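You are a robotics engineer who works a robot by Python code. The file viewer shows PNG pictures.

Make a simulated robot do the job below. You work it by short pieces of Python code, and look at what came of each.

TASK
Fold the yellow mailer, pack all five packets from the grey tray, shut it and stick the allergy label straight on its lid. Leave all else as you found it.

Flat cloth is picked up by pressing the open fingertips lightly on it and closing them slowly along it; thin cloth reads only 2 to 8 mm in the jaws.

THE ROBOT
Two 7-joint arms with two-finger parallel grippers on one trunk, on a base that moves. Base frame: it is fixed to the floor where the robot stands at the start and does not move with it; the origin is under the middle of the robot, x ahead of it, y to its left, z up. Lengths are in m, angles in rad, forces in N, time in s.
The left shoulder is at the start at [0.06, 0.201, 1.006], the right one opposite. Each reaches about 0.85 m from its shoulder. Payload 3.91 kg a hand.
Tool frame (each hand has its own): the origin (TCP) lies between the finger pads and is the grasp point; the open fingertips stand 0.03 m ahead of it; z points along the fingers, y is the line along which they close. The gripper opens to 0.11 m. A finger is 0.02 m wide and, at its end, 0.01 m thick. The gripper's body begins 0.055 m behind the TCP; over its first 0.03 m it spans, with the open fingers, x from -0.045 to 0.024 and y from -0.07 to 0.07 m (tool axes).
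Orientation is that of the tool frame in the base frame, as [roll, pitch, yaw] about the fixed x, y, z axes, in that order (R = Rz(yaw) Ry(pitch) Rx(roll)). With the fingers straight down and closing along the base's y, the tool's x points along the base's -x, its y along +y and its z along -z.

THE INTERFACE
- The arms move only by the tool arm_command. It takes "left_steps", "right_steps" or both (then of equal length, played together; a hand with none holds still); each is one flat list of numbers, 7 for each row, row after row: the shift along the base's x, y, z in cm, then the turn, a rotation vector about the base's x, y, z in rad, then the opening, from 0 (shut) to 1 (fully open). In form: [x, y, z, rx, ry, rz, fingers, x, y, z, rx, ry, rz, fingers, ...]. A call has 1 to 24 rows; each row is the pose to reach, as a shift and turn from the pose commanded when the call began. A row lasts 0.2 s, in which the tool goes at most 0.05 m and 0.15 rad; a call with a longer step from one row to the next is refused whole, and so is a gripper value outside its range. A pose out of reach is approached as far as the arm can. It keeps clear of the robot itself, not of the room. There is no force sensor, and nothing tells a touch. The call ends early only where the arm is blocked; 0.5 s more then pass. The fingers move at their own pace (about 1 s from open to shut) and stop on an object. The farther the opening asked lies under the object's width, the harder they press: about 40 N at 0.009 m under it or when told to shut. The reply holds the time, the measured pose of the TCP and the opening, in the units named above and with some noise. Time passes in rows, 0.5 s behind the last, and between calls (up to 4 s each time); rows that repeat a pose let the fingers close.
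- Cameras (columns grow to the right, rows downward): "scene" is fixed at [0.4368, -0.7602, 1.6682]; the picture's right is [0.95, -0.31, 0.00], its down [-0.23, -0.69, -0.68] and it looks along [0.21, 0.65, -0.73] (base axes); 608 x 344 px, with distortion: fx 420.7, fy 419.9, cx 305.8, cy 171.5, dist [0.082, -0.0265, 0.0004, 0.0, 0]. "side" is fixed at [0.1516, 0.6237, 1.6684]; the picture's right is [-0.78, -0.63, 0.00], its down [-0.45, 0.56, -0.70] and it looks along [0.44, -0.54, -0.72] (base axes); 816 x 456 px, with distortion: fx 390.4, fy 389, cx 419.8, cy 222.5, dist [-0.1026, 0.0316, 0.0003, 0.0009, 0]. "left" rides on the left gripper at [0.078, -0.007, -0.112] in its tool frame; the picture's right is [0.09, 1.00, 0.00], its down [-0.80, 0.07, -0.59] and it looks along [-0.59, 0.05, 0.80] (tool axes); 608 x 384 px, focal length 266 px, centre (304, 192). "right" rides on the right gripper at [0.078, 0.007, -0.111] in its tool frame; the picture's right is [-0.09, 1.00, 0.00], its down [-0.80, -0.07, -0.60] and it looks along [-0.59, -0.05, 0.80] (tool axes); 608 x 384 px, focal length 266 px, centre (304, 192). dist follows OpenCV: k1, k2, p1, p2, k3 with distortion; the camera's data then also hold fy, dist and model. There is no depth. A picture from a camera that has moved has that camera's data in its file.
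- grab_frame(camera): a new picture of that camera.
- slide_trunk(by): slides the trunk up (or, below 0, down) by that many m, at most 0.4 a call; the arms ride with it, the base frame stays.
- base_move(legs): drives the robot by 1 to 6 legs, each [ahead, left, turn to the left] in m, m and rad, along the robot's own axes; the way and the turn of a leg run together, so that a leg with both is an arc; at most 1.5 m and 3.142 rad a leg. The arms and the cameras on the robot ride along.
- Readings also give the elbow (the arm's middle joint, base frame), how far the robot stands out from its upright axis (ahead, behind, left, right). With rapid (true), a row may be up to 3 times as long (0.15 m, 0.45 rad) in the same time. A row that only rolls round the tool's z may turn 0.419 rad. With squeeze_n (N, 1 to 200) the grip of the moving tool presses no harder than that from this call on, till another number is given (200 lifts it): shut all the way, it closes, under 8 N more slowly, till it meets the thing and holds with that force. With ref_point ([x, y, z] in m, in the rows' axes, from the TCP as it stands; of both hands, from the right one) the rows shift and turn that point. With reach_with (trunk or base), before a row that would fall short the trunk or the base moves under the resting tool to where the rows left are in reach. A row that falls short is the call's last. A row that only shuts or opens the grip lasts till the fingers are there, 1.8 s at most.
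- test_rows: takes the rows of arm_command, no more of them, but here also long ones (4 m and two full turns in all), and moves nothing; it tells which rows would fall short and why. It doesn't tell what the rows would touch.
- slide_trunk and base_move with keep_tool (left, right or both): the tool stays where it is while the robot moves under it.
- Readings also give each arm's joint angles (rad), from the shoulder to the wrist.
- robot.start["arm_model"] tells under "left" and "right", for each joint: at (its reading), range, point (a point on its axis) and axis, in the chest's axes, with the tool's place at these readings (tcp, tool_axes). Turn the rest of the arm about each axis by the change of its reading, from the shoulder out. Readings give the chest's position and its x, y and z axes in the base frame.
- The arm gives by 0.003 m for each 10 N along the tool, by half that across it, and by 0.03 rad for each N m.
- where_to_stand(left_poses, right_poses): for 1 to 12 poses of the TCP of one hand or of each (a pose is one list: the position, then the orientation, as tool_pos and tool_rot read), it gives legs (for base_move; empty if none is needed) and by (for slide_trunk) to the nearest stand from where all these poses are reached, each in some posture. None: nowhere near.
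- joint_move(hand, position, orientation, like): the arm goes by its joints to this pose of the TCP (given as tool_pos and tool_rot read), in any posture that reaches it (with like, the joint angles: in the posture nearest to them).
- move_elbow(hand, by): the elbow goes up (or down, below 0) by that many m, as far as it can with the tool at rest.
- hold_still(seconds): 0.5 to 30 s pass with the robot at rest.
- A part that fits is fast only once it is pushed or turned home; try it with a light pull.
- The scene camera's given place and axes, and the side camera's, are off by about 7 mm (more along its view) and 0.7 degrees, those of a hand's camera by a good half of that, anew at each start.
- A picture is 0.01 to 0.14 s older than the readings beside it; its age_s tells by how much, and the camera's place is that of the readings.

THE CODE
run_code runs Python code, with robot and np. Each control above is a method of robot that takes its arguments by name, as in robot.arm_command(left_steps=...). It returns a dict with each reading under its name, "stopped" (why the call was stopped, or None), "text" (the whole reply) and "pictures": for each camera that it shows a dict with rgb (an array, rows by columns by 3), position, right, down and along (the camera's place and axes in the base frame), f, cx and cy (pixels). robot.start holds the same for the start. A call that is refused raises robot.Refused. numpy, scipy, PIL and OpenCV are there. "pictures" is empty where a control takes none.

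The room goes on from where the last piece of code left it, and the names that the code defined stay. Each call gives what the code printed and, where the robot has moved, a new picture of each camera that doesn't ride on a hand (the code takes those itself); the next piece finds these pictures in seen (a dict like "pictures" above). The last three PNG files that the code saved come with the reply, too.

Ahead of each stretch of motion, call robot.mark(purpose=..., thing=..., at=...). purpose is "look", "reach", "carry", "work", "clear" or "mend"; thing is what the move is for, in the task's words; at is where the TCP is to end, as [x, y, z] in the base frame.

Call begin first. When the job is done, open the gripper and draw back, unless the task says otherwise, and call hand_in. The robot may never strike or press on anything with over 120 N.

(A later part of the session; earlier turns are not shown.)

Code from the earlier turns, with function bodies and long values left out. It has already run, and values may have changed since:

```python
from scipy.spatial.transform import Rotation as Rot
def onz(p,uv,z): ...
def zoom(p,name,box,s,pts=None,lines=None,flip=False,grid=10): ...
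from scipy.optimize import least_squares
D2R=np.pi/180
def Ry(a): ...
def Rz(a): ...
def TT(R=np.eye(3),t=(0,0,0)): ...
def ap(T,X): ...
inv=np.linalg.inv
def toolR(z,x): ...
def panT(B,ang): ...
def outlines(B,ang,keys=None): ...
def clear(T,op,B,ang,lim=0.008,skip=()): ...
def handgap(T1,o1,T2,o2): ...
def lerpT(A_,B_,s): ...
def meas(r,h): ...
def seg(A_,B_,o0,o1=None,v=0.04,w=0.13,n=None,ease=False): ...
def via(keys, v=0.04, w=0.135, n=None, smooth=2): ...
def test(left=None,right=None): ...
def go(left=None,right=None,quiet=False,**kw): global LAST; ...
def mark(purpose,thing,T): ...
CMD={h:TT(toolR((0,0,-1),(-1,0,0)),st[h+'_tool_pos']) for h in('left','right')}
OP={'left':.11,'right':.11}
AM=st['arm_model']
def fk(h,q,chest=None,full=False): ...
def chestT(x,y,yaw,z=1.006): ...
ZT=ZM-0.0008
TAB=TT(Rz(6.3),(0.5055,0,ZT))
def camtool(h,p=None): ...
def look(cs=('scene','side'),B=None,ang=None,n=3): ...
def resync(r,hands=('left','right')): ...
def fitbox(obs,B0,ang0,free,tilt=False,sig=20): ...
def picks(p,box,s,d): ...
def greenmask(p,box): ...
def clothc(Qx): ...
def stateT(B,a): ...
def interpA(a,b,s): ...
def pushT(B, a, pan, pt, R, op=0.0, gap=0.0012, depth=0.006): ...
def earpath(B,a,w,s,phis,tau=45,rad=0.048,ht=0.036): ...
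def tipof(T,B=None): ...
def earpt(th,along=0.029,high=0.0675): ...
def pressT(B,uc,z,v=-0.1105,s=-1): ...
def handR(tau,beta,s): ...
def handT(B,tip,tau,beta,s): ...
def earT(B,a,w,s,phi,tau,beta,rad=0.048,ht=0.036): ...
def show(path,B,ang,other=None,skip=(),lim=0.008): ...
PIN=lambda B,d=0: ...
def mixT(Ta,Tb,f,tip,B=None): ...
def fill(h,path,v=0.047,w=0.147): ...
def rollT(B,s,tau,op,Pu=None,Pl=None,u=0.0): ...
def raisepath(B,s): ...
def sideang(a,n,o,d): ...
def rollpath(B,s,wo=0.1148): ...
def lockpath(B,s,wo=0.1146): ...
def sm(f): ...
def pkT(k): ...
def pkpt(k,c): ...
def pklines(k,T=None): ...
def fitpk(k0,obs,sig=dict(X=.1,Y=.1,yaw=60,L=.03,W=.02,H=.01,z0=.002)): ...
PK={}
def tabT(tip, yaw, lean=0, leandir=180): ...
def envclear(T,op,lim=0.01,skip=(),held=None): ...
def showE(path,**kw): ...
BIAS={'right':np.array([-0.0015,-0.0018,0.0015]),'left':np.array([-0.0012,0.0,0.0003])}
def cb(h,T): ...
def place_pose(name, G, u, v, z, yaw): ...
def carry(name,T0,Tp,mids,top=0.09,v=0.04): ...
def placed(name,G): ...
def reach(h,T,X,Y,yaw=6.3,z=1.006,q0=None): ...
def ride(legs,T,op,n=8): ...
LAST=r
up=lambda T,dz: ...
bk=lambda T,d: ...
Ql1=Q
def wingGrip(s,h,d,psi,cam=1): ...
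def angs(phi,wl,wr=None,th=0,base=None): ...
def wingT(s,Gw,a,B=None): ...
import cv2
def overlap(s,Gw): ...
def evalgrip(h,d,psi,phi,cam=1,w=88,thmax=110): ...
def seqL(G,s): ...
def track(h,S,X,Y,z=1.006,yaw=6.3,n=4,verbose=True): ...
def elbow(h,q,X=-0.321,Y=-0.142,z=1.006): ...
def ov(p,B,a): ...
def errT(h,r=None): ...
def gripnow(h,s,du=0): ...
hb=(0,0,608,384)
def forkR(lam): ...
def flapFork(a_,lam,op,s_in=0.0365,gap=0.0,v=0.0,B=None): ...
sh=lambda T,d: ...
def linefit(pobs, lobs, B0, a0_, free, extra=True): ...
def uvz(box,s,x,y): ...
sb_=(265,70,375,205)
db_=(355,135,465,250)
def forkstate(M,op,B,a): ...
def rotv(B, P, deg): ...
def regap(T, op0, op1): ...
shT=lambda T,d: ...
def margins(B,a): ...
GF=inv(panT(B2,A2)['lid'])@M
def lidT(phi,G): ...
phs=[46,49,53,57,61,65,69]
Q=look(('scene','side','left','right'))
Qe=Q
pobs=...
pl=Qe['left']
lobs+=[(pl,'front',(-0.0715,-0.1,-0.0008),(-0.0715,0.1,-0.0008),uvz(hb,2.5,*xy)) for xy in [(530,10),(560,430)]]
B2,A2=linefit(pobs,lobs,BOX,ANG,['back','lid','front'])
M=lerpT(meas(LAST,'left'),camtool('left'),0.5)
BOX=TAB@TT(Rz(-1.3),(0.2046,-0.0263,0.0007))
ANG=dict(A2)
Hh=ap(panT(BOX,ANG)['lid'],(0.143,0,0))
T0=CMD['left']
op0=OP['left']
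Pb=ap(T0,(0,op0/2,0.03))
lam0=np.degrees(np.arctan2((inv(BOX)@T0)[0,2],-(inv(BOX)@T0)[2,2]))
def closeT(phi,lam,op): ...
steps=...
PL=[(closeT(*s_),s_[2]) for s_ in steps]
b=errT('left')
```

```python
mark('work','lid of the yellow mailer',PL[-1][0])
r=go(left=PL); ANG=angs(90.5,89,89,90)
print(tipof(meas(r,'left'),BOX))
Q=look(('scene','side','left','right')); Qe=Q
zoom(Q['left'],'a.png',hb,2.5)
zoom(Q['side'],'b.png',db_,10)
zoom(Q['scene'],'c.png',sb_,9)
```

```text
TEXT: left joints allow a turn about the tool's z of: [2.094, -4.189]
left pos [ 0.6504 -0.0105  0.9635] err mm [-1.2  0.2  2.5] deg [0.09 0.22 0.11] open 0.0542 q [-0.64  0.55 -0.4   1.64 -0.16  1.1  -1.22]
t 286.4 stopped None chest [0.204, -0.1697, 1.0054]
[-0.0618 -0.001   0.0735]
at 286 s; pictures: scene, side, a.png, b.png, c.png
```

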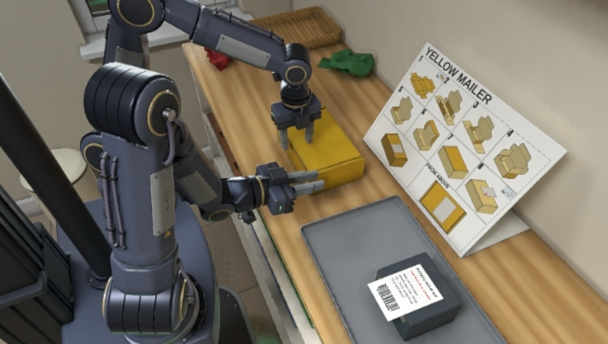

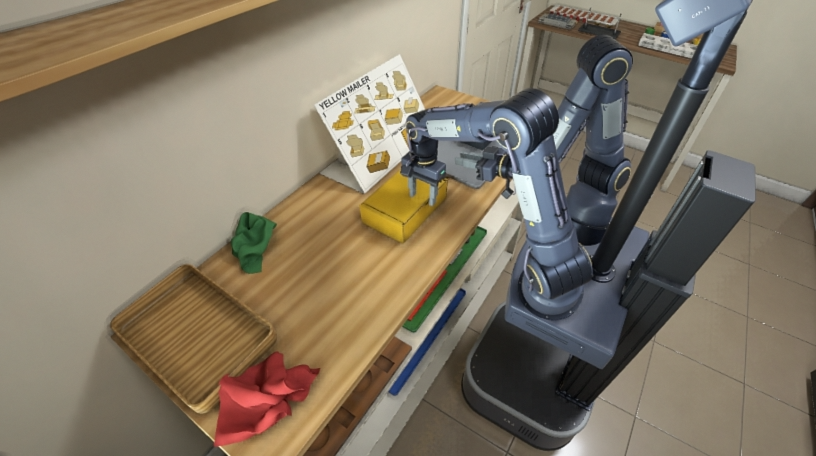

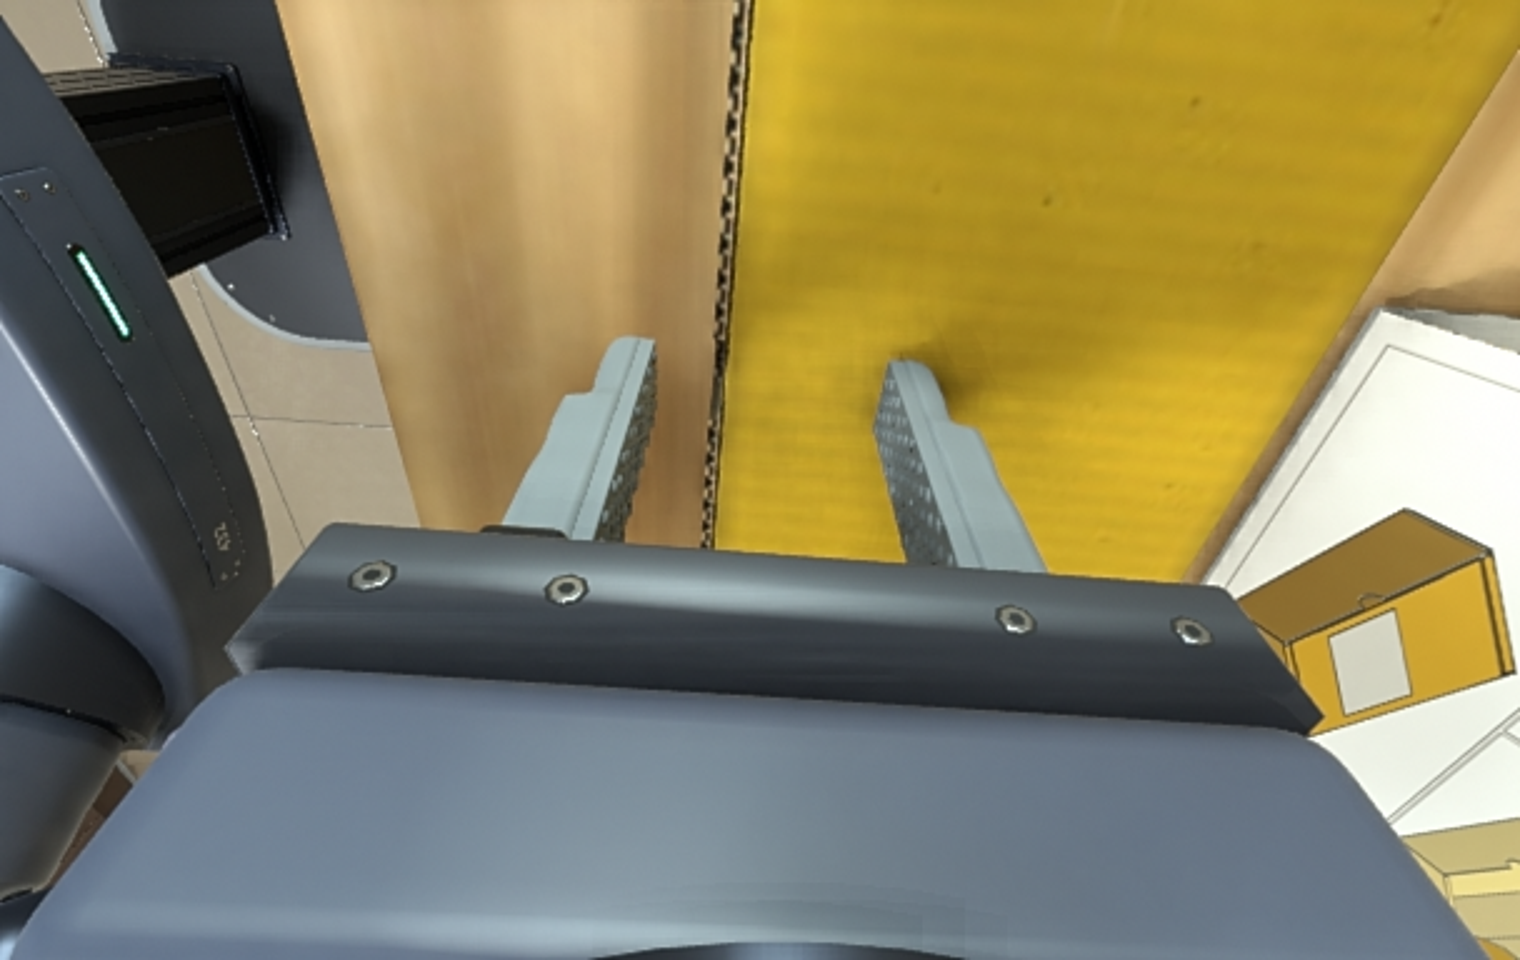

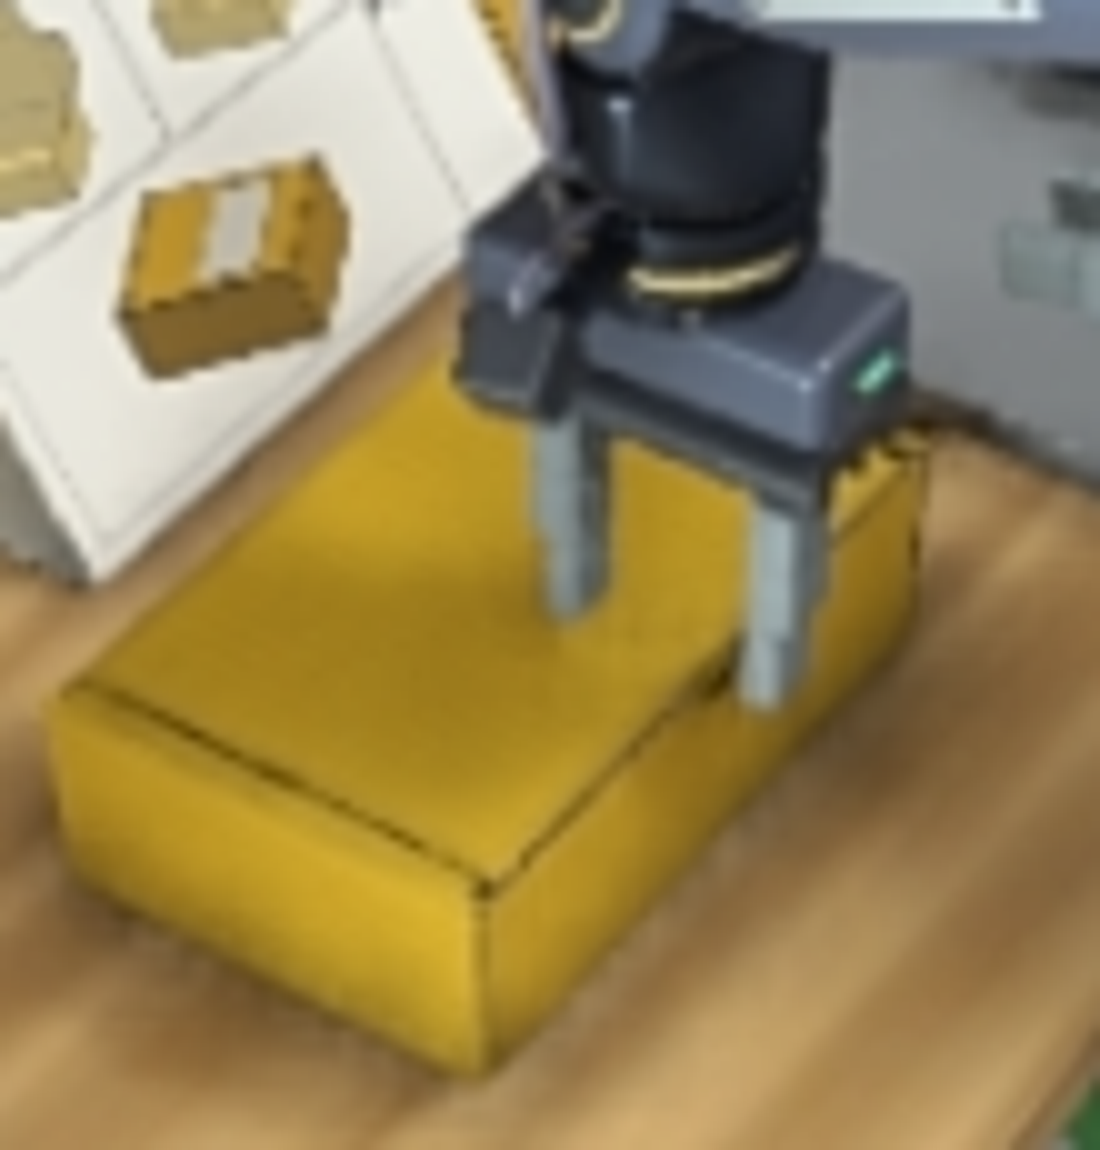

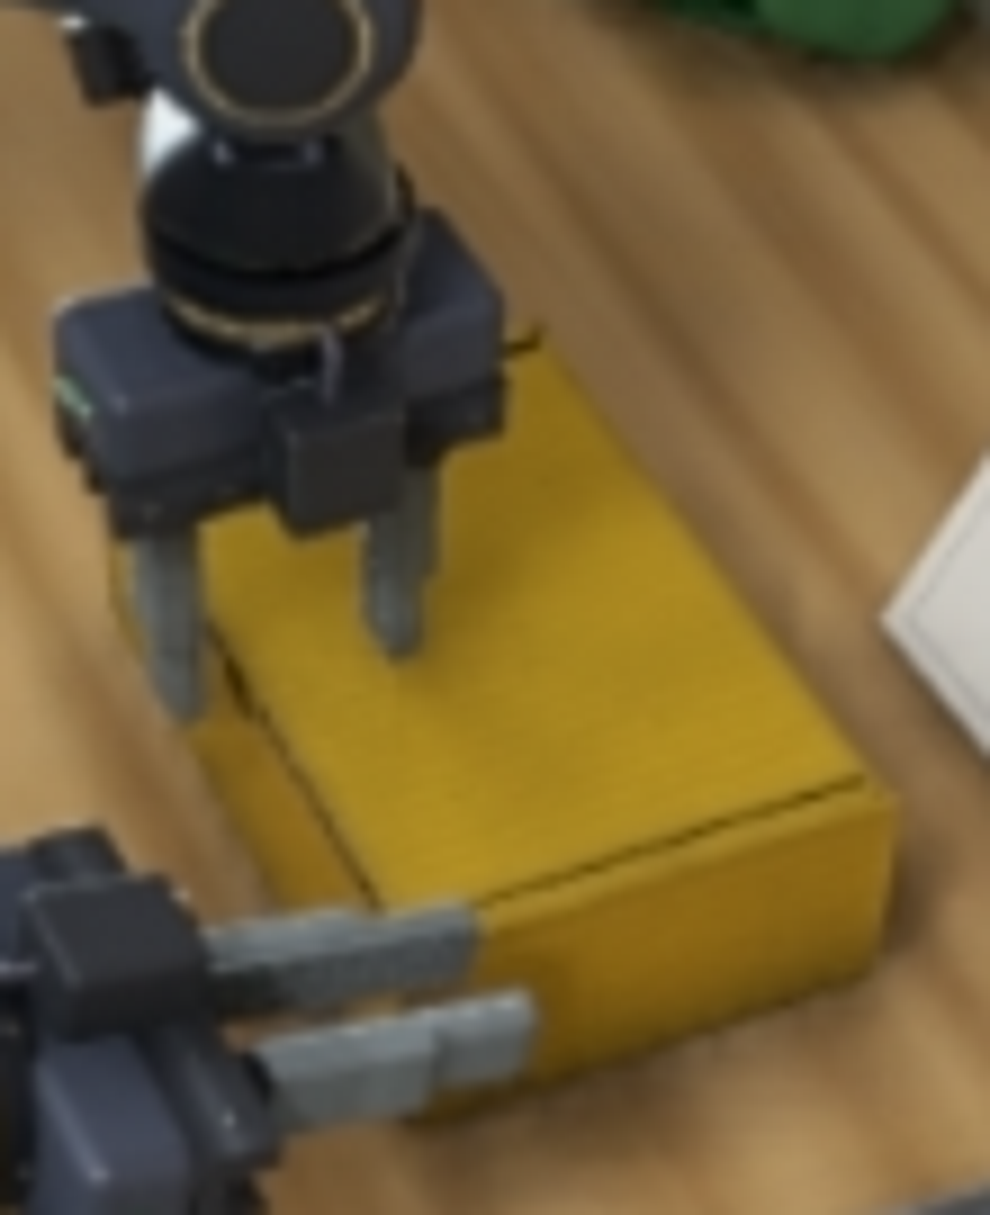

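```python
zoom(Qe['right'],'a.png',(330,0,608,130),5)
pobs=picks(Qe['scene'],sb_,9,{'oBR':(900,798),('base',0.0725,-0.1135):(872,972),('lid',0.144,-0.1045):(862,779),('lid',0.144,0.1045):(535,343)})
pobs+=picks(Qe['side'],db_,10,{'oBL':(45,705),('base',0.0725,0.1135):(70,880),('base',-0.0725,0.1135):(482,1082),'oFL':(482,900),('lid',0.144,0.1045):(75,683),'oFR':(928,445),('base',-0.0725,-0.1135):(917,625)})
pl=Qe['left']
lobs=[(pl,'lid',(0.2838,-0.1,0),(0.2838,0.1,0),uvz(hb,2.5,*xy)) for xy in [(753,10),(717,540)]]
lobs+=[(pl,'lid',(0.1425,-0.1,-0.0005),(0.1425,0.1,-0.0005),uvz(hb,2.5,*xy)) for xy in [(1515,55),(1185,578)]]
lobs+=[(pl,'front',(-0.143,-0.1,0),(-0.143,0.1,0),uvz(hb,2.5,*xy)) for xy in [(739,10),(707,540)]]
B2,A2=linefit(pobs,lobs,BOX,ANG,['back','lid','front'])
print(A2['lid']+A2['back']-90)
```

```text
pose [ 0.204  -0.0259  0.0005] [ 0.1  0.2 -0.6] {'back': 91.6, 'lid': 95.7, 'front': 89.1} flap 0.067
[0.6 0.4 0.6 0.7 1.1 0.6 0.5 0.6 0.4 0.5 0.6] [-0.1  0.2  0.1  0.3  0.1 -0.1]
97.31950134205982
at 286 s; pictures: a.png
```

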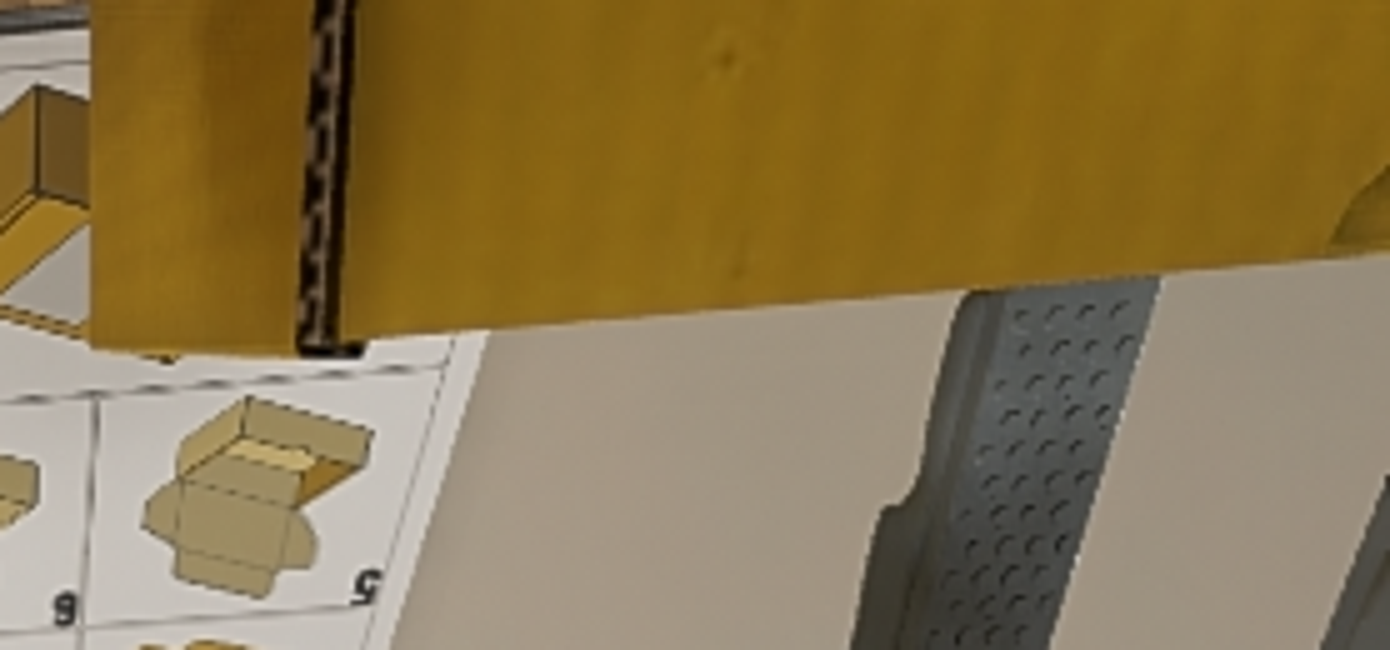

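```python
BOX=TAB@TT(Rz(-0.6),(0.204,-0.0259,0.0007)); ANG.update(back=91.4,front=89.1); ANG=angs(90,89,89,90)
z0=tipof(lerpT(meas(LAST,'left'),camtool('left'),0.5),BOX)
mark('work','lid of the yellow mailer',up(CMD['left'],-0.002))
r=go(left=[(up(CMD['left'],-0.002),OP['left'])])
r=robot.hold_still(seconds=5); LAST=r
z1=tipof(lerpT(meas(LAST,'left'),camtool('left'),0.5),BOX); print(z0,z1,errT('left'))
Q=look(('right',)); zoom(Q['right'],'a.png',(330,0,608,130),5)
```

```text
TEXT: left joints allow a turn about the tool's z of: [2.094, -4.189]
left pos [ 0.6511 -0.0109  0.9603] err mm [-0.5 -0.2  1.3] deg [0.1  0.17 0.1 ] open 0.0542 q [-0.64  0.56 -0.4   1.64 -0.16  1.09 -1.22]
t 287.0 stopped None chest [0.204, -0.1697, 1.0054]
[-0.0604 -0.0007  0.073 ] [-0.0605 -0.0013  0.0701] [-0.0005 -0.0003  0.0011]
at 292 s; pictures: scene, side, a.png
```

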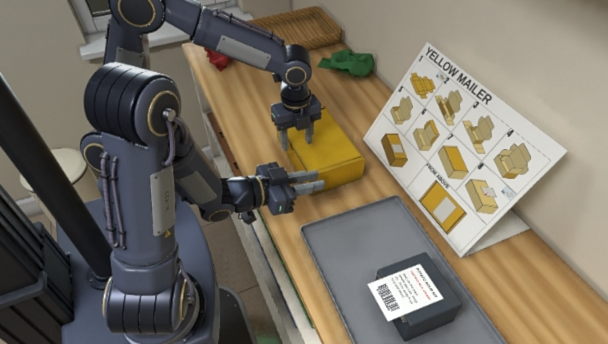

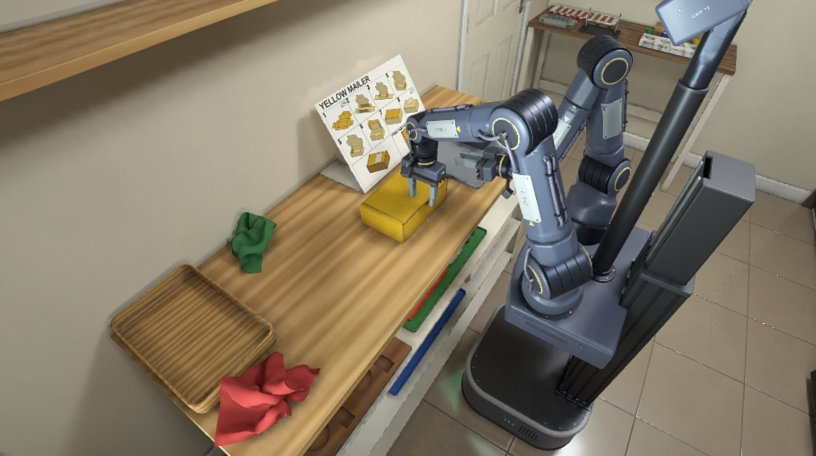

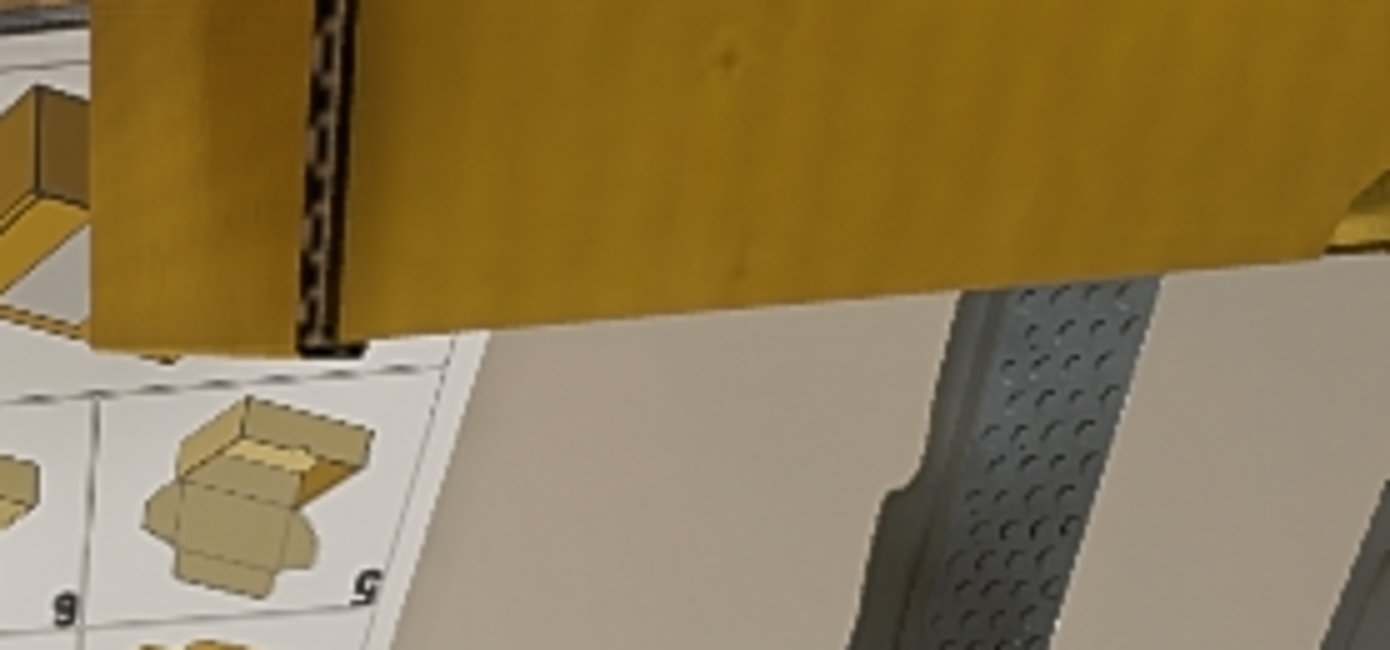

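```python
src=np.float32([(376,88),(585,68),(619,194),(437,209)]); dst=np.float32([(-0.0725,-0.1135),(-0.0725,0.1135),(0.0725,0.1135),(0.0725,-0.1135)])
Hm=cv2.getPerspectiveTransform(src,dst); print(cv2.perspectiveTransform(np.float32([[(432,96),(510,90),(537,190),(475,195)]]),Hm).round(4))
def pinchT(tip,pitch=0,yaw=0,B=None):
    # fingers pointing away from the robot (turned left by yaw), jaws upright, camera to the right; pitch turns about the frame's y axis, fingers down
    z=np.array([np.cos(yaw*D2R),np.sin(yaw*D2R),0]); x=np.array([np.sin(yaw*D2R),-np.cos(yaw*D2R),0])
    R=Ry(pitch)@toolR(z,x); return (TAB if B is None else B)@TT(R,np.array(tip,float)-0.03*R[:,2])
def track2(h,S,X,Y,yaw=6.3,z=1.006,T0=None,q=None,n=5):
    q=np.array(LAST[h+'_joint angles']) if q is None else q; P=T0; out=[]
    for T in S:
        for f in np.linspace(0,1,n+1)[1:]:
            q,e=reach(h,lerpT(P,T,f),X,Y,yaw,z,q)
        P=T; out.append((q,e)); print('   ',q.round(2),round(e,4))
    return out
for X,Y,gam in [(-0.48,-0.26,0),(-0.48,-0.36,0),(-0.45,-0.3,25)]:
    print(X,Y,gam)
    Tst=shT(CMD['right'],(X+0.321,Y+0.142,0))
    S=[pinchT((0.085,-0.478,0.079),0,gam),pinchT((0.127,-0.478,0.077),0,gam),pinchT((0.127,-0.46,0.13),12,gam),pinchT((0.15,-0.25,0.13),12,gam),pinchT((0.163,-0.046,0.09),12,gam)]
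    track2('right',S,X,Y,T0=Tst)
    print('  left'); track2('left',[tabT((0.23,-0.046,0.074),90,20),tabT((0.16,-0.046,0.074),90,10)],X,Y,T0=CMD['left'])
```

```text
[[[-0.0591 -0.058 ]
  [-0.0578  0.0276]
  [ 0.0586  0.0171]
  [ 0.0583 -0.0595]]]
-0.48 -0.26 0
    [-0.94  1.95 -1.52  2.25 -2.85  1.29  2.99] 0.0197
    [-0.89  1.96 -1.57  2.11 -2.85  1.19  2.99] 0.0292
    [ 0.85  0.9   1.17  2.12 -2.81  1.03  0.25] 0.0
    [ 0.17  1.2   1.06  1.81 -2.7   1.43  0.19] 0.0
    [-0.36  1.56  0.99  1.15 -2.73  1.42  0.14] 0.0
  left
    [-0.21  0.93 -0.34  0.87 -0.09  1.02 -1.55] 0.0
    [-0.26  0.82 -0.36  1.05 -0.1   1.14 -1.54] 0.0
-0.48 -0.36 0
    [-1.03  1.27 -0.96  2.21 -2.74  1.23  2.08] 0.0
    [-0.96  1.29 -0.98  2.07 -2.77  1.15  2.06] 0.0
    [-1.02  0.86 -0.91  2.06 -2.85  0.73  1.72] 0.0
    [-1.34  1.32 -1.01  1.56 -1.83  0.34  1.18] 0.0
    [-1.08  1.64 -0.53  0.56 -1.18  0.84  0.2 ] 0.0
  left
    [-0.02  0.91 -0.32  0.79 -0.04  1.07 -1.74] 0.0
    [-0.07  0.79 -0.35  0.98 -0.07  1.17 -1.73] 0.0
-0.45 -0.3 25
    [-0.71  1.94 -1.55  2.24 -2.85  1.93  2.99] 0.0717
    [-0.69  1.95 -1.6   2.1  -2.85  1.8   2.99] 0.0821
    [-0.82  1.9  -1.6   2.15 -2.85  1.69  2.99] 0.3742
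    [ 0.28  1.03  0.97  1.95 -2.85  0.91  0.39] 0.0003
    [-0.24  1.42  0.89  1.41 -2.8   1.03  0.31] 0.0
  left
    [-0.18  0.81 -0.36  1.05 -0.08  0.94 -1.62] 0.0
    [-0.22  0.71 -0.38  1.2  -0.11  1.07 -1.61] 0.0
at 292 s; pictures: none, as the robot has not moved
```

```python
p=Ql1['right']; bx=(150,30,370,250)
for n,xy,z in [('lab nearR',(558,100),0.077),('lab nearL',(1020,411),0.077),('lab farL',(638,912),0.077),('plate R front',(398,215),0.076),('plate R back',(376,265),0.076),('plate L front',(981,578),0.076),('plate L back',(953,613),0.076),('disp R front top',(305,243),0.074),('disp L front top',(986,640),0.074),('disp R front bottom',(420,135),0.003)]:
    uv=picks(p,bx,5,{'a':xy})[0][2]; print(n,ap(inv(TAB),onz(p,uv,ZT+z)).round(4))
RG=np.array(AM['right']['range'])
def bestq(h,T,X,Y,yaw=6.3,z=1.006,seed=None):
    c=ap(TAB,(X,Y,0)); ch=chestT(c[0],c[1],yaw,z); mid=RG.mean(1); half=(RG[:,1]-RG[:,0])/2
    def r_(q):
        E=fk(h,q,ch); return np.r_[(E[:3,3]-T[:3,3])*50,10*Rot.from_matrix(E[:3,:3]@T[:3,:3].T).as_rotvec(),0.05*((q-mid)/half)**4,0.01*(q[2]-(-0.2))]
    s=least_squares(r_,seed,bounds=(RG[:,0]+.01,RG[:,1]-.01),max_nfev=80); q=s.x
    o=fk(h,q,ch,full=True)
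    return q,np.linalg.norm(s.fun[:6])/10,ap(inv(TAB),o[1][3])
seed=np.array([-0.8,0.9,-0.5,2.1,-2.3,1.1,1.5])
for X,Y,gam in [(-0.48,-0.2,-20),(-0.48,-0.28,-20),(-0.48,-0.28,-10),(-0.48,-0.33,0),(-0.53,-0.28,0),(-0.44,-0.3,-15)]:
    print(X,Y,gam)
    for T in [pinchT((0.085,-0.478,0.079),0,gam),pinchT((0.127,-0.478,0.077),0,gam),pinchT((0.127,-0.46,0.13),12,gam),pinchT((0.163,-0.046,0.09),12,gam)]:
        q,e,el=bestq('right',T,X,Y,seed=seed); print('   ',q.round(2),round(e,4),'elbow',el.round(2))
```

```text
lab nearR [ 0.1078 -0.5159  0.077 ]
lab nearL [ 0.1105 -0.4396  0.077 ]
lab farL [ 0.2263 -0.4437  0.077 ]
plate R front [ 0.1317 -0.5288  0.076 ]
plate R back [ 0.1394 -0.529   0.076 ]
plate L front [ 0.136  -0.4281  0.076 ]
plate L back [ 0.1435 -0.4283  0.076 ]
disp R front top [ 0.1423 -0.5387  0.074 ]
disp L front top [ 0.1456 -0.4198  0.074 ]
disp R front bottom [ 0.1403 -0.5378  0.003 ]
-0.48 -0.2 -20
    [-0.74  1.15 -0.98  2.21 -2.69  1.23  1.98] 0.0 elbow [-0.19 -0.25  0.35]
    [-0.7   1.16 -0.97  2.06 -2.68  1.13  1.93] 0.0 elbow [-0.18 -0.26  0.34]
    [-0.21  0.55 -0.14  2.06 -2.57  1.01  0.96] 0.0 elbow [-0.25 -0.47  0.43]
    [-1.01  1.41 -0.37  1.   -1.44  1.1   0.43] 0.0 elbow [-0.24 -0.15  0.3 ]
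-0.48 -0.28 -20
    [-0.92  1.17 -0.85  2.17 -2.41  1.15  1.8 ] 0.0 elbow [-0.23 -0.29  0.36]
    [-0.85  1.18 -0.85  2.03 -2.43  1.08  1.74] 0.0 elbow [-0.22 -0.3   0.35]
    [-0.73  0.72 -0.53  2.01 -2.31  0.93  1.07] 0.0 elbow [-0.25 -0.43  0.44]
    [-0.98  1.66 -0.27  0.45 -1.37  1.25  0.13] 0.0 elbow [-0.23 -0.21  0.21]
-0.48 -0.28 -10
    [-0.88  1.19 -0.95  2.23 -2.71  1.25  2.01] 0.0001 elbow [-0.22 -0.3   0.35]
    [-0.81  1.19 -0.93  2.09 -2.73  1.17  1.95] 0.0001 elbow [-0.21 -0.31  0.34]
    [-0.18  0.57  0.03  2.08 -2.61  1.01  0.93] 0.0 elbow [-0.24 -0.55  0.43]
    [-1.01  1.48 -0.29  0.83 -1.5   1.03  0.36] 0.0 elbow [-0.24 -0.22  0.27]
-0.48 -0.33 0
    [-0.96  1.27 -1.    2.24 -2.83  1.29  2.14] 0.0001 elbow [-0.24 -0.32  0.33]
    [-0.92  1.32 -1.05  2.1  -2.85  1.19  2.17] 0.0001 elbow [-0.22 -0.31  0.32]
    [ 0.03  0.6   0.32  2.09 -2.73  0.99  0.86] 0.0001 elbow [-0.23 -0.63  0.41]
    [-1.01  1.5  -0.27  0.79 -1.56  0.88  0.37] 0.0 elbow [-0.24 -0.27  0.27]
-0.53 -0.28 0
    [-0.94  1.97 -1.57  2.08 -2.85  1.11  2.99] 0.0292 elbow [-0.29 -0.2   0.11]
    [-0.87  1.98 -1.63  1.93 -2.85  1.02  2.99] 0.0343 elbow [-0.27 -0.21  0.1 ]
    [ 0.55  0.79  0.85  1.93 -2.8   0.91  0.46] 0.0001 elbow [-0.27 -0.68  0.33]
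    [-0.93  1.46 -0.35  0.84 -1.61  0.76  0.43] 0.0 elbow [-0.27 -0.24  0.27]
-0.44 -0.3 -15
    [-1.    1.18 -0.84  2.31 -2.46  1.25  1.9 ] 0.0 elbow [-0.21 -0.3   0.36]
    [-0.94  1.19 -0.86  2.18 -2.49  1.17  1.86] 0.0 elbow [-0.2  -0.31  0.35]
    [-0.68  0.62 -0.38  2.17 -2.39  1.03  1.08] 0.0 elbow [-0.23 -0.48  0.45]
    [-1.08  1.55 -0.29  0.72 -1.38  1.19  0.29] 0.0 elbow [-0.22 -0.22  0.26]
at 292 s; pictures: none, as the robot has not moved
```

```python
T0=CMD['left']
Twait=tabT((0.222,-0.044,0.165),90,18)
keys=[(T0,0.054),(up(T0,0.006),0.054),(up(T0,0.03),0.05),(tabT((0.185,-0.035,0.145),90,10),0.02),(Twait,0.0)]
PL=fill('left',[(up(T0,0.003),0.054),(up(T0,0.010),0.054)]+via([(up(T0,0.010),0.054)]+keys[2:],v=0.035,smooth=1))
showE(PL,lim=0.01,skip=list(PK)); print(test(left=PL))
print(bestq('left',Twait,-0.44,-0.28,seed=np.array(LAST['left_joint angles'])))
mark('clear','lid of the yellow mailer',Twait)
r=go(left=PL)
Q=look(('scene','side','left','right')); Qs=Q
zoom(Q['right'],'a.png',(330,0,608,130),5)
zoom(Q['side'],'b.png',db_,10)
zoom(Q['left'],'c.png',hb,2.5,lines=ov(Q['left'],BOX,ANG))
```

```text
[ 0.1441 -0.0264  0.0727] 0.054 {'tip+:lid': 0.4}
[ 0.1441 -0.0264  0.0797] 0.054 {'tip+:lid': 7.4}
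[ 0.1519 -0.028   0.1071] 0.044 {}
[ 0.1717 -0.0322  0.13  ] 0.03 {}
[ 0.1949 -0.0374  0.1498] 0.015 {}
[ 0.222 -0.044  0.165] 0.0 {}
every row is in reach
(array([-0.1923,  0.7211, -0.2113,  0.9116, -0.225 ,  1.2195, -1.5269]), np.float64(2.9913288949790295e-06), array([-0.1621, -0.0312,  0.4002]))
TEXT: left joints allow a turn about the tool's z of: [2.094, -4.712]
left pos [ 0.72   -0.018   1.0519] err mm [-1.8  2.4 -0.9] deg [0.19 0.34 0.19] open 0.0001 q [-0.74  0.51 -0.45  1.45 -0.25  1.05 -1.17]
t 294.5 stopped None chest [0.2039, -0.1692, 1.0063]
at 295 s; pictures: scene, side, a.png, b.png, c.png
```

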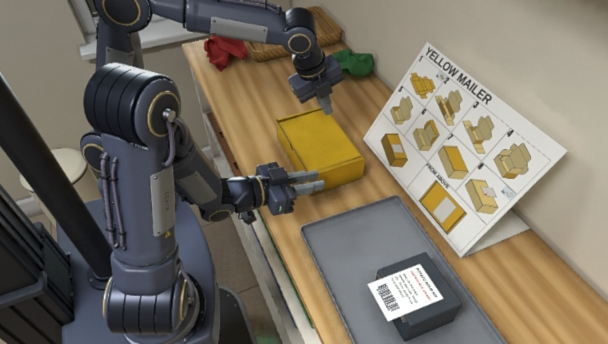

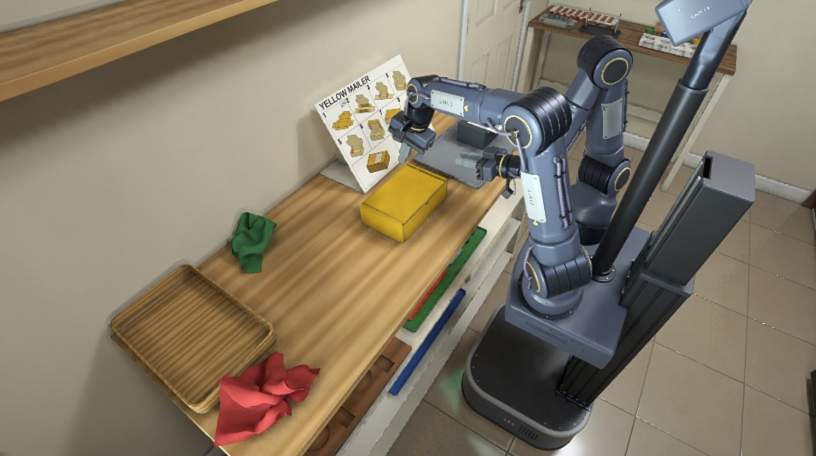

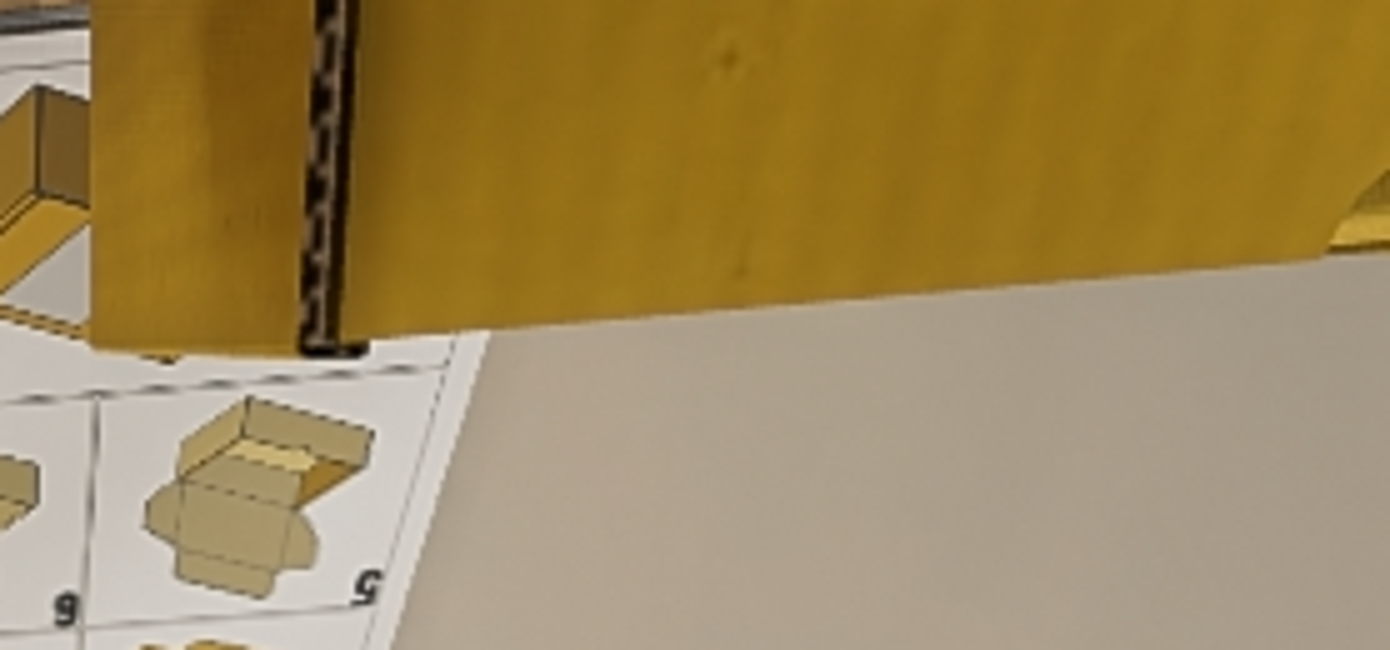

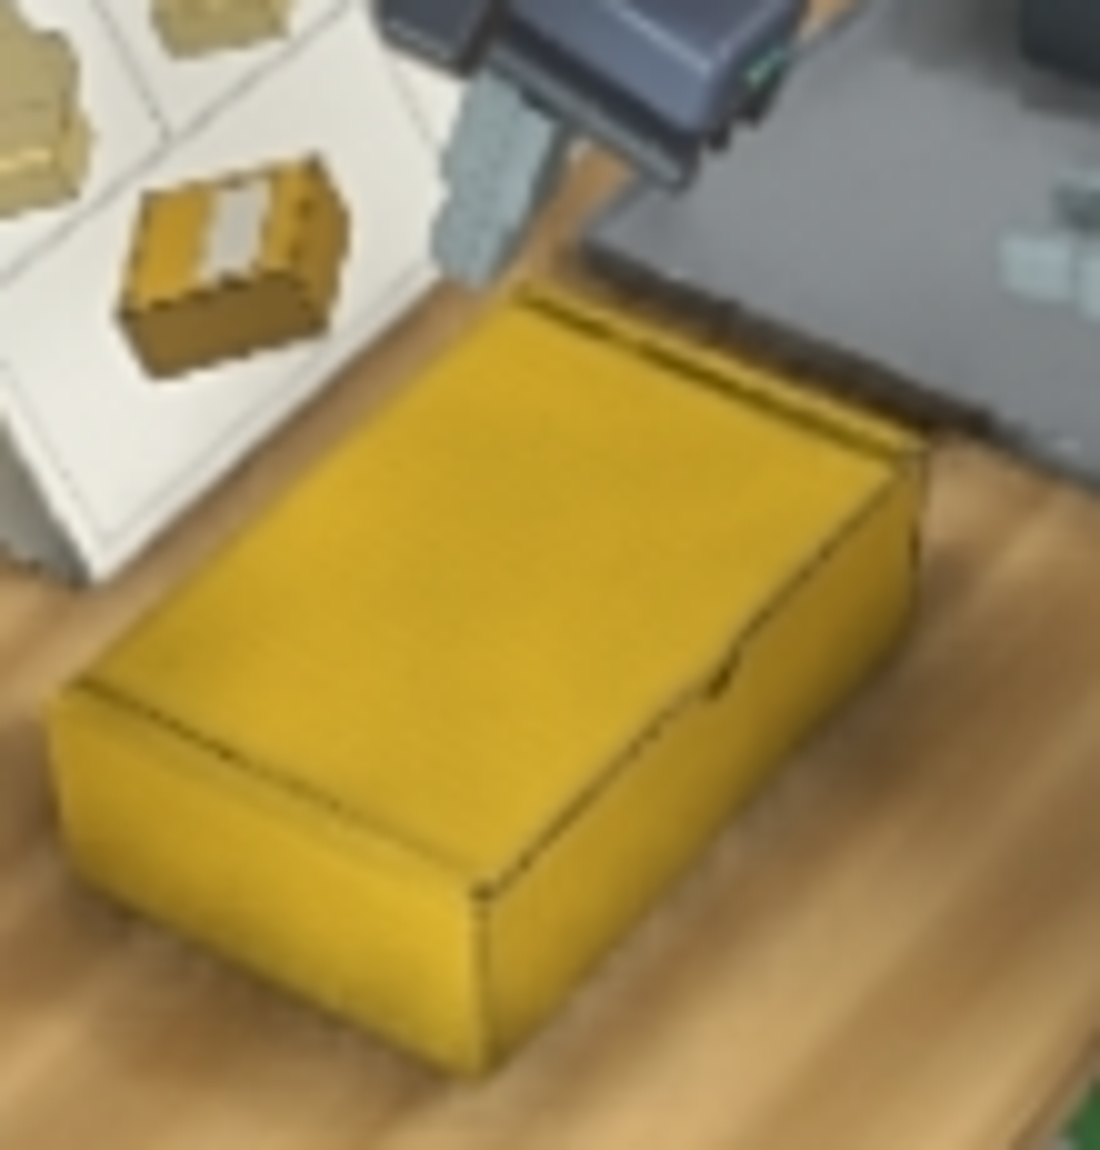

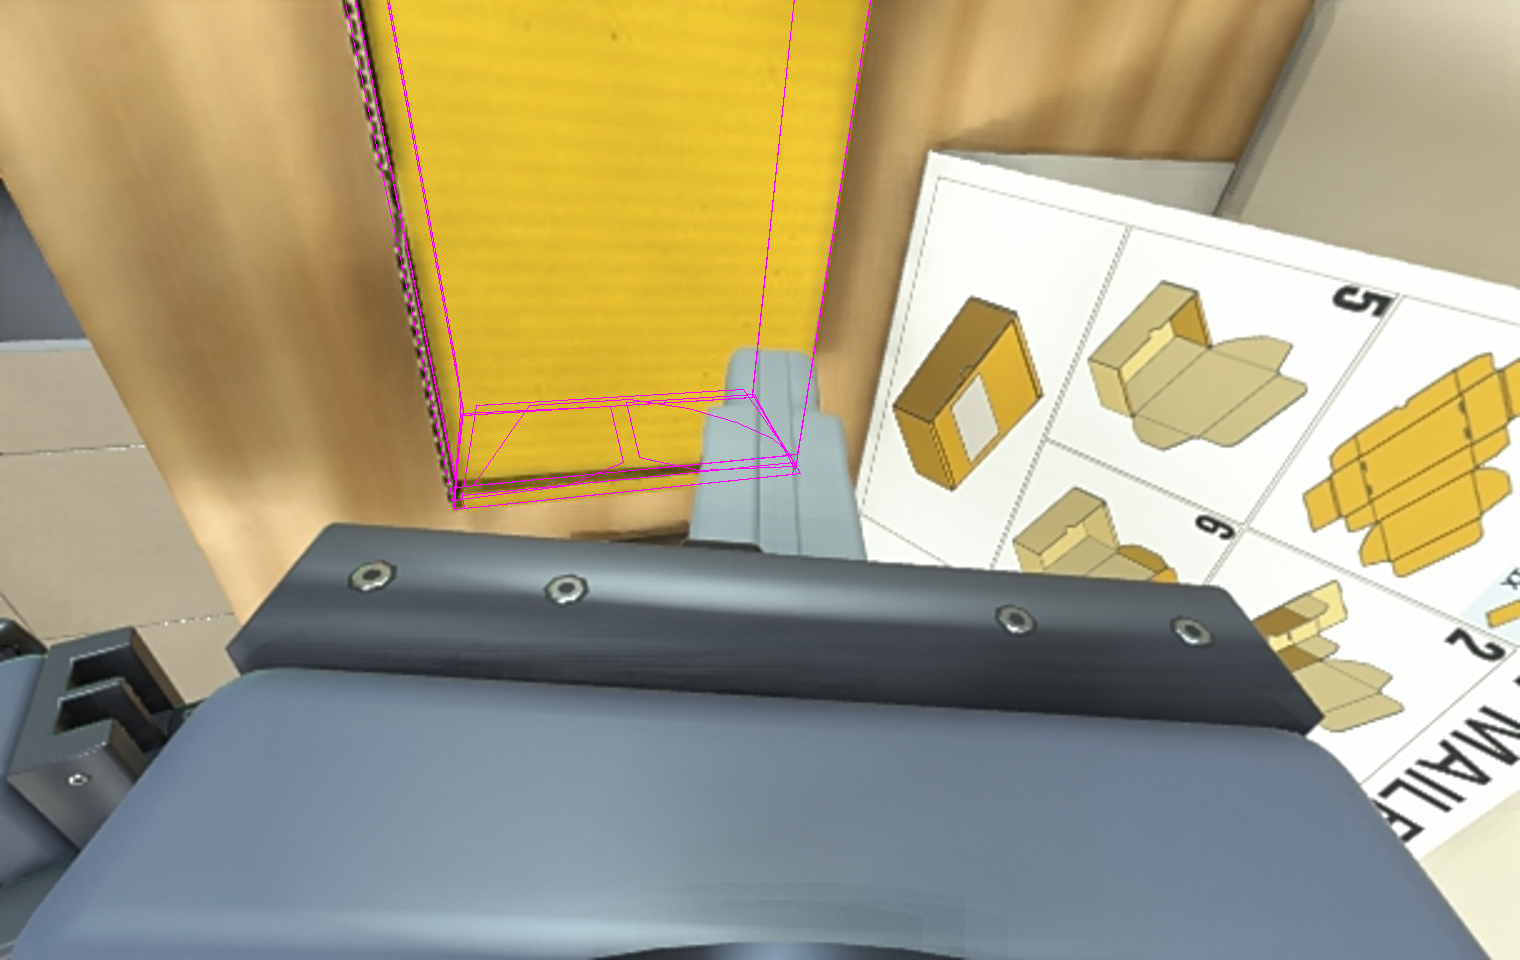

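```python
mark('reach','allergy label',shT(CMD['right'],(-0.12,-0.138,0)))
r=robot.base_move(legs=[[-0.12,-0.138,0]],keep_tool='left'); LAST=r
print(r['text'])
resync(r,('right',))
ST=ap(inv(TAB),(r['robot x, y, heading'][0],r['robot x, y, heading'][1],0)); print(ST)
for h in ('left','right'): print(h,tipof(CMD[h],TAB),tipof(meas(r,h),TAB))
gam=-15
Tpre=pinchT((0.088,-0.468,0.077),0,gam); Tpin=pinchT((0.1265,-0.478,0.077),0,gam)
keys=[(CMD['right'],0.022),(lerpT(CMD['right'],pinchT((0.05,-0.455,0.09),0,gam),1.0),0.022),(Tpre,0.022)]
PR=fill('right',via(keys,v=0.04,w=0.14,smooth=1))
showE(PR,lim=0.02); 
print(test(right=PR+seg(Tpre,Tpin,0.022)))
print(test(right=[(T,0.02) for T in [Tpre,Tpin,pinchT((0.127,-0.47,0.12),12,gam),pinchT((0.15,-0.25,0.13),12,gam),pinchT((0.163,-0.046,0.11),12,gam),pinchT((0.163,-0.046,0.09),12,gam),pinchT((0.12,-0.035,0.09),12,gam)]]))
```

```text
t: 298.8
left_tool_pos: [0.7201, -0.0175, 1.0527]
left_tool_rot: [2.835, -0.004, 1.684]
left_opening: 0.0001
left_joint angles: [-0.281, 0.724, -0.375, 0.932, -0.108, 1.21, -1.571]
left_elbow: [0.3458, -0.0602, 1.2632]
right_tool_pos: [0.5191, -0.3316, 0.9844]
right_tool_rot: [-3.131, 1.364, -3.02]
right_opening: 0.022
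right_joint angles: [-1.148, 0.639, -0.459, 2.487, -2.334, 1.136, 2.922]
right_elbow: [0.2506, -0.4223, 1.3224]
trunk travel left (down, up): [-0.45, 0.14]
robot x, y, heading: [0.099, -0.3182, 0.115]
stands out: [0.688, 0.287, 0.334, 0.293]
chest position: [0.1011, -0.3175, 1.0068]
chest axes: [[0.9938, 0.1115, -0.0021], [-0.1115, 0.9938, -0.0005], [0.002, 0.0008, 1.0]]
right shift mm [-104.2 -149.4   -0.1] deg [-0.15 -0.18  0.2 ]
[-0.439  -0.2717 -0.8593]
left [ 0.222 -0.044  0.165] [ 0.2204 -0.0408  0.1648]
right [ 0.007  -0.3316  0.1186] [ 0.0065 -0.3311  0.1189]
[ 0.0105 -0.3421  0.1156] 0.022 {}
[ 0.0141 -0.3525  0.1128] 0.022 {}
[ 0.0176 -0.363   0.1102] 0.022 {}
[ 0.0212 -0.3734  0.1076] 0.022 {}
[ 0.0248 -0.3838  0.1051] 0.022 {}
[ 0.0283 -0.3941  0.1028] 0.022 {}
[ 0.0319 -0.4043  0.1005] 0.022 {}
[ 0.0354 -0.4145  0.0983] 0.022 {}
[ 0.039  -0.4245  0.0962] 0.022 {}
[ 0.0425 -0.4345  0.0942] 0.022 {}
[ 0.0461 -0.4443  0.0922] 0.022 {}
[ 0.055  -0.4557  0.0884] 0.022 {}
[ 0.088 -0.468  0.077] 0.022 {}
every row is in reach
every row is in reach
at 299 s; pictures: scene, side
```

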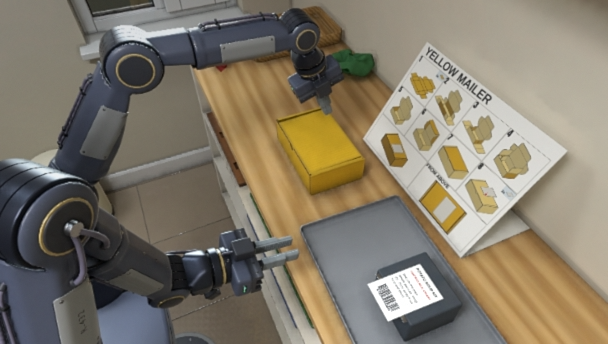

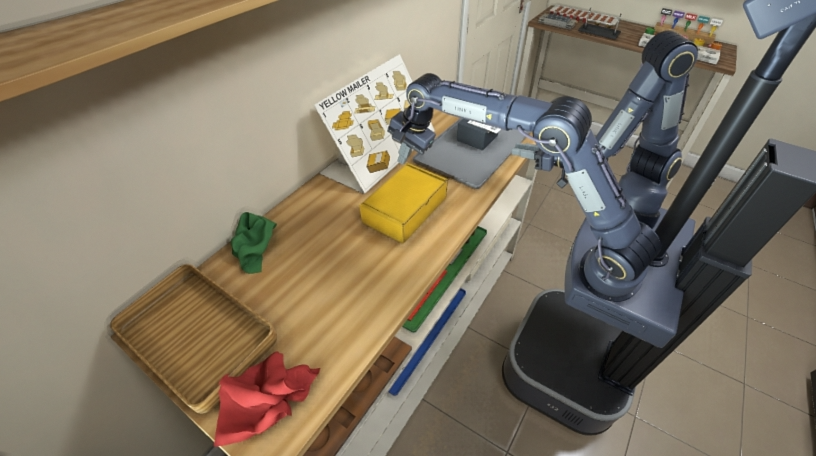

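```python
keys=[(CMD['right'],0.022),(lerpT(CMD['right'],pinchT((0.06,-0.462,0.084),0,gam),0.93),0.022),(Tpre,0.022)]
PR=fill('right',via(keys,v=0.04,w=0.14,smooth=2))
mark('reach','allergy label',Tpin)
r=go(right=PR)
Q=look(('scene','side','right')); Ql2=Q
LABC=np.array([(0.1105,-0.4396,0.077),(0.2263,-0.4437,0.077),(0.2236,-0.5203,0.077),(0.1078,-0.5159,0.077)])
lab=lambda C: [ap(TAB,np.r_[C,C[:1]])]
zoom(Q['right'],'a.png',hb,2.5)
zoom(Q['right'],'b.png',(200,20,400,240),5,lines=lab(LABC))
zoom(Q['scene'],'c.png',(270,230,480,344),6,lines=lab(LABC))
print(tipof(meas(r,'right'),TAB))
```

```text
TEXT: right joints allow a turn about the tool's z of: [1.92, -1.222]
right pos [ 0.6153 -0.4511  0.9362] err mm [ 0.6 -0.1 -0.1] deg [-0.18 -0.02  0.27] open 0.0220 q [-1.    1.23 -0.93  2.33 -2.52  1.24  2.01]
t 301.6 stopped None chest [0.1015, -0.3173, 1.0064]
[ 0.0886 -0.4681  0.0769]
at 302 s; pictures: scene, side, a.png, b.png, c.png
```

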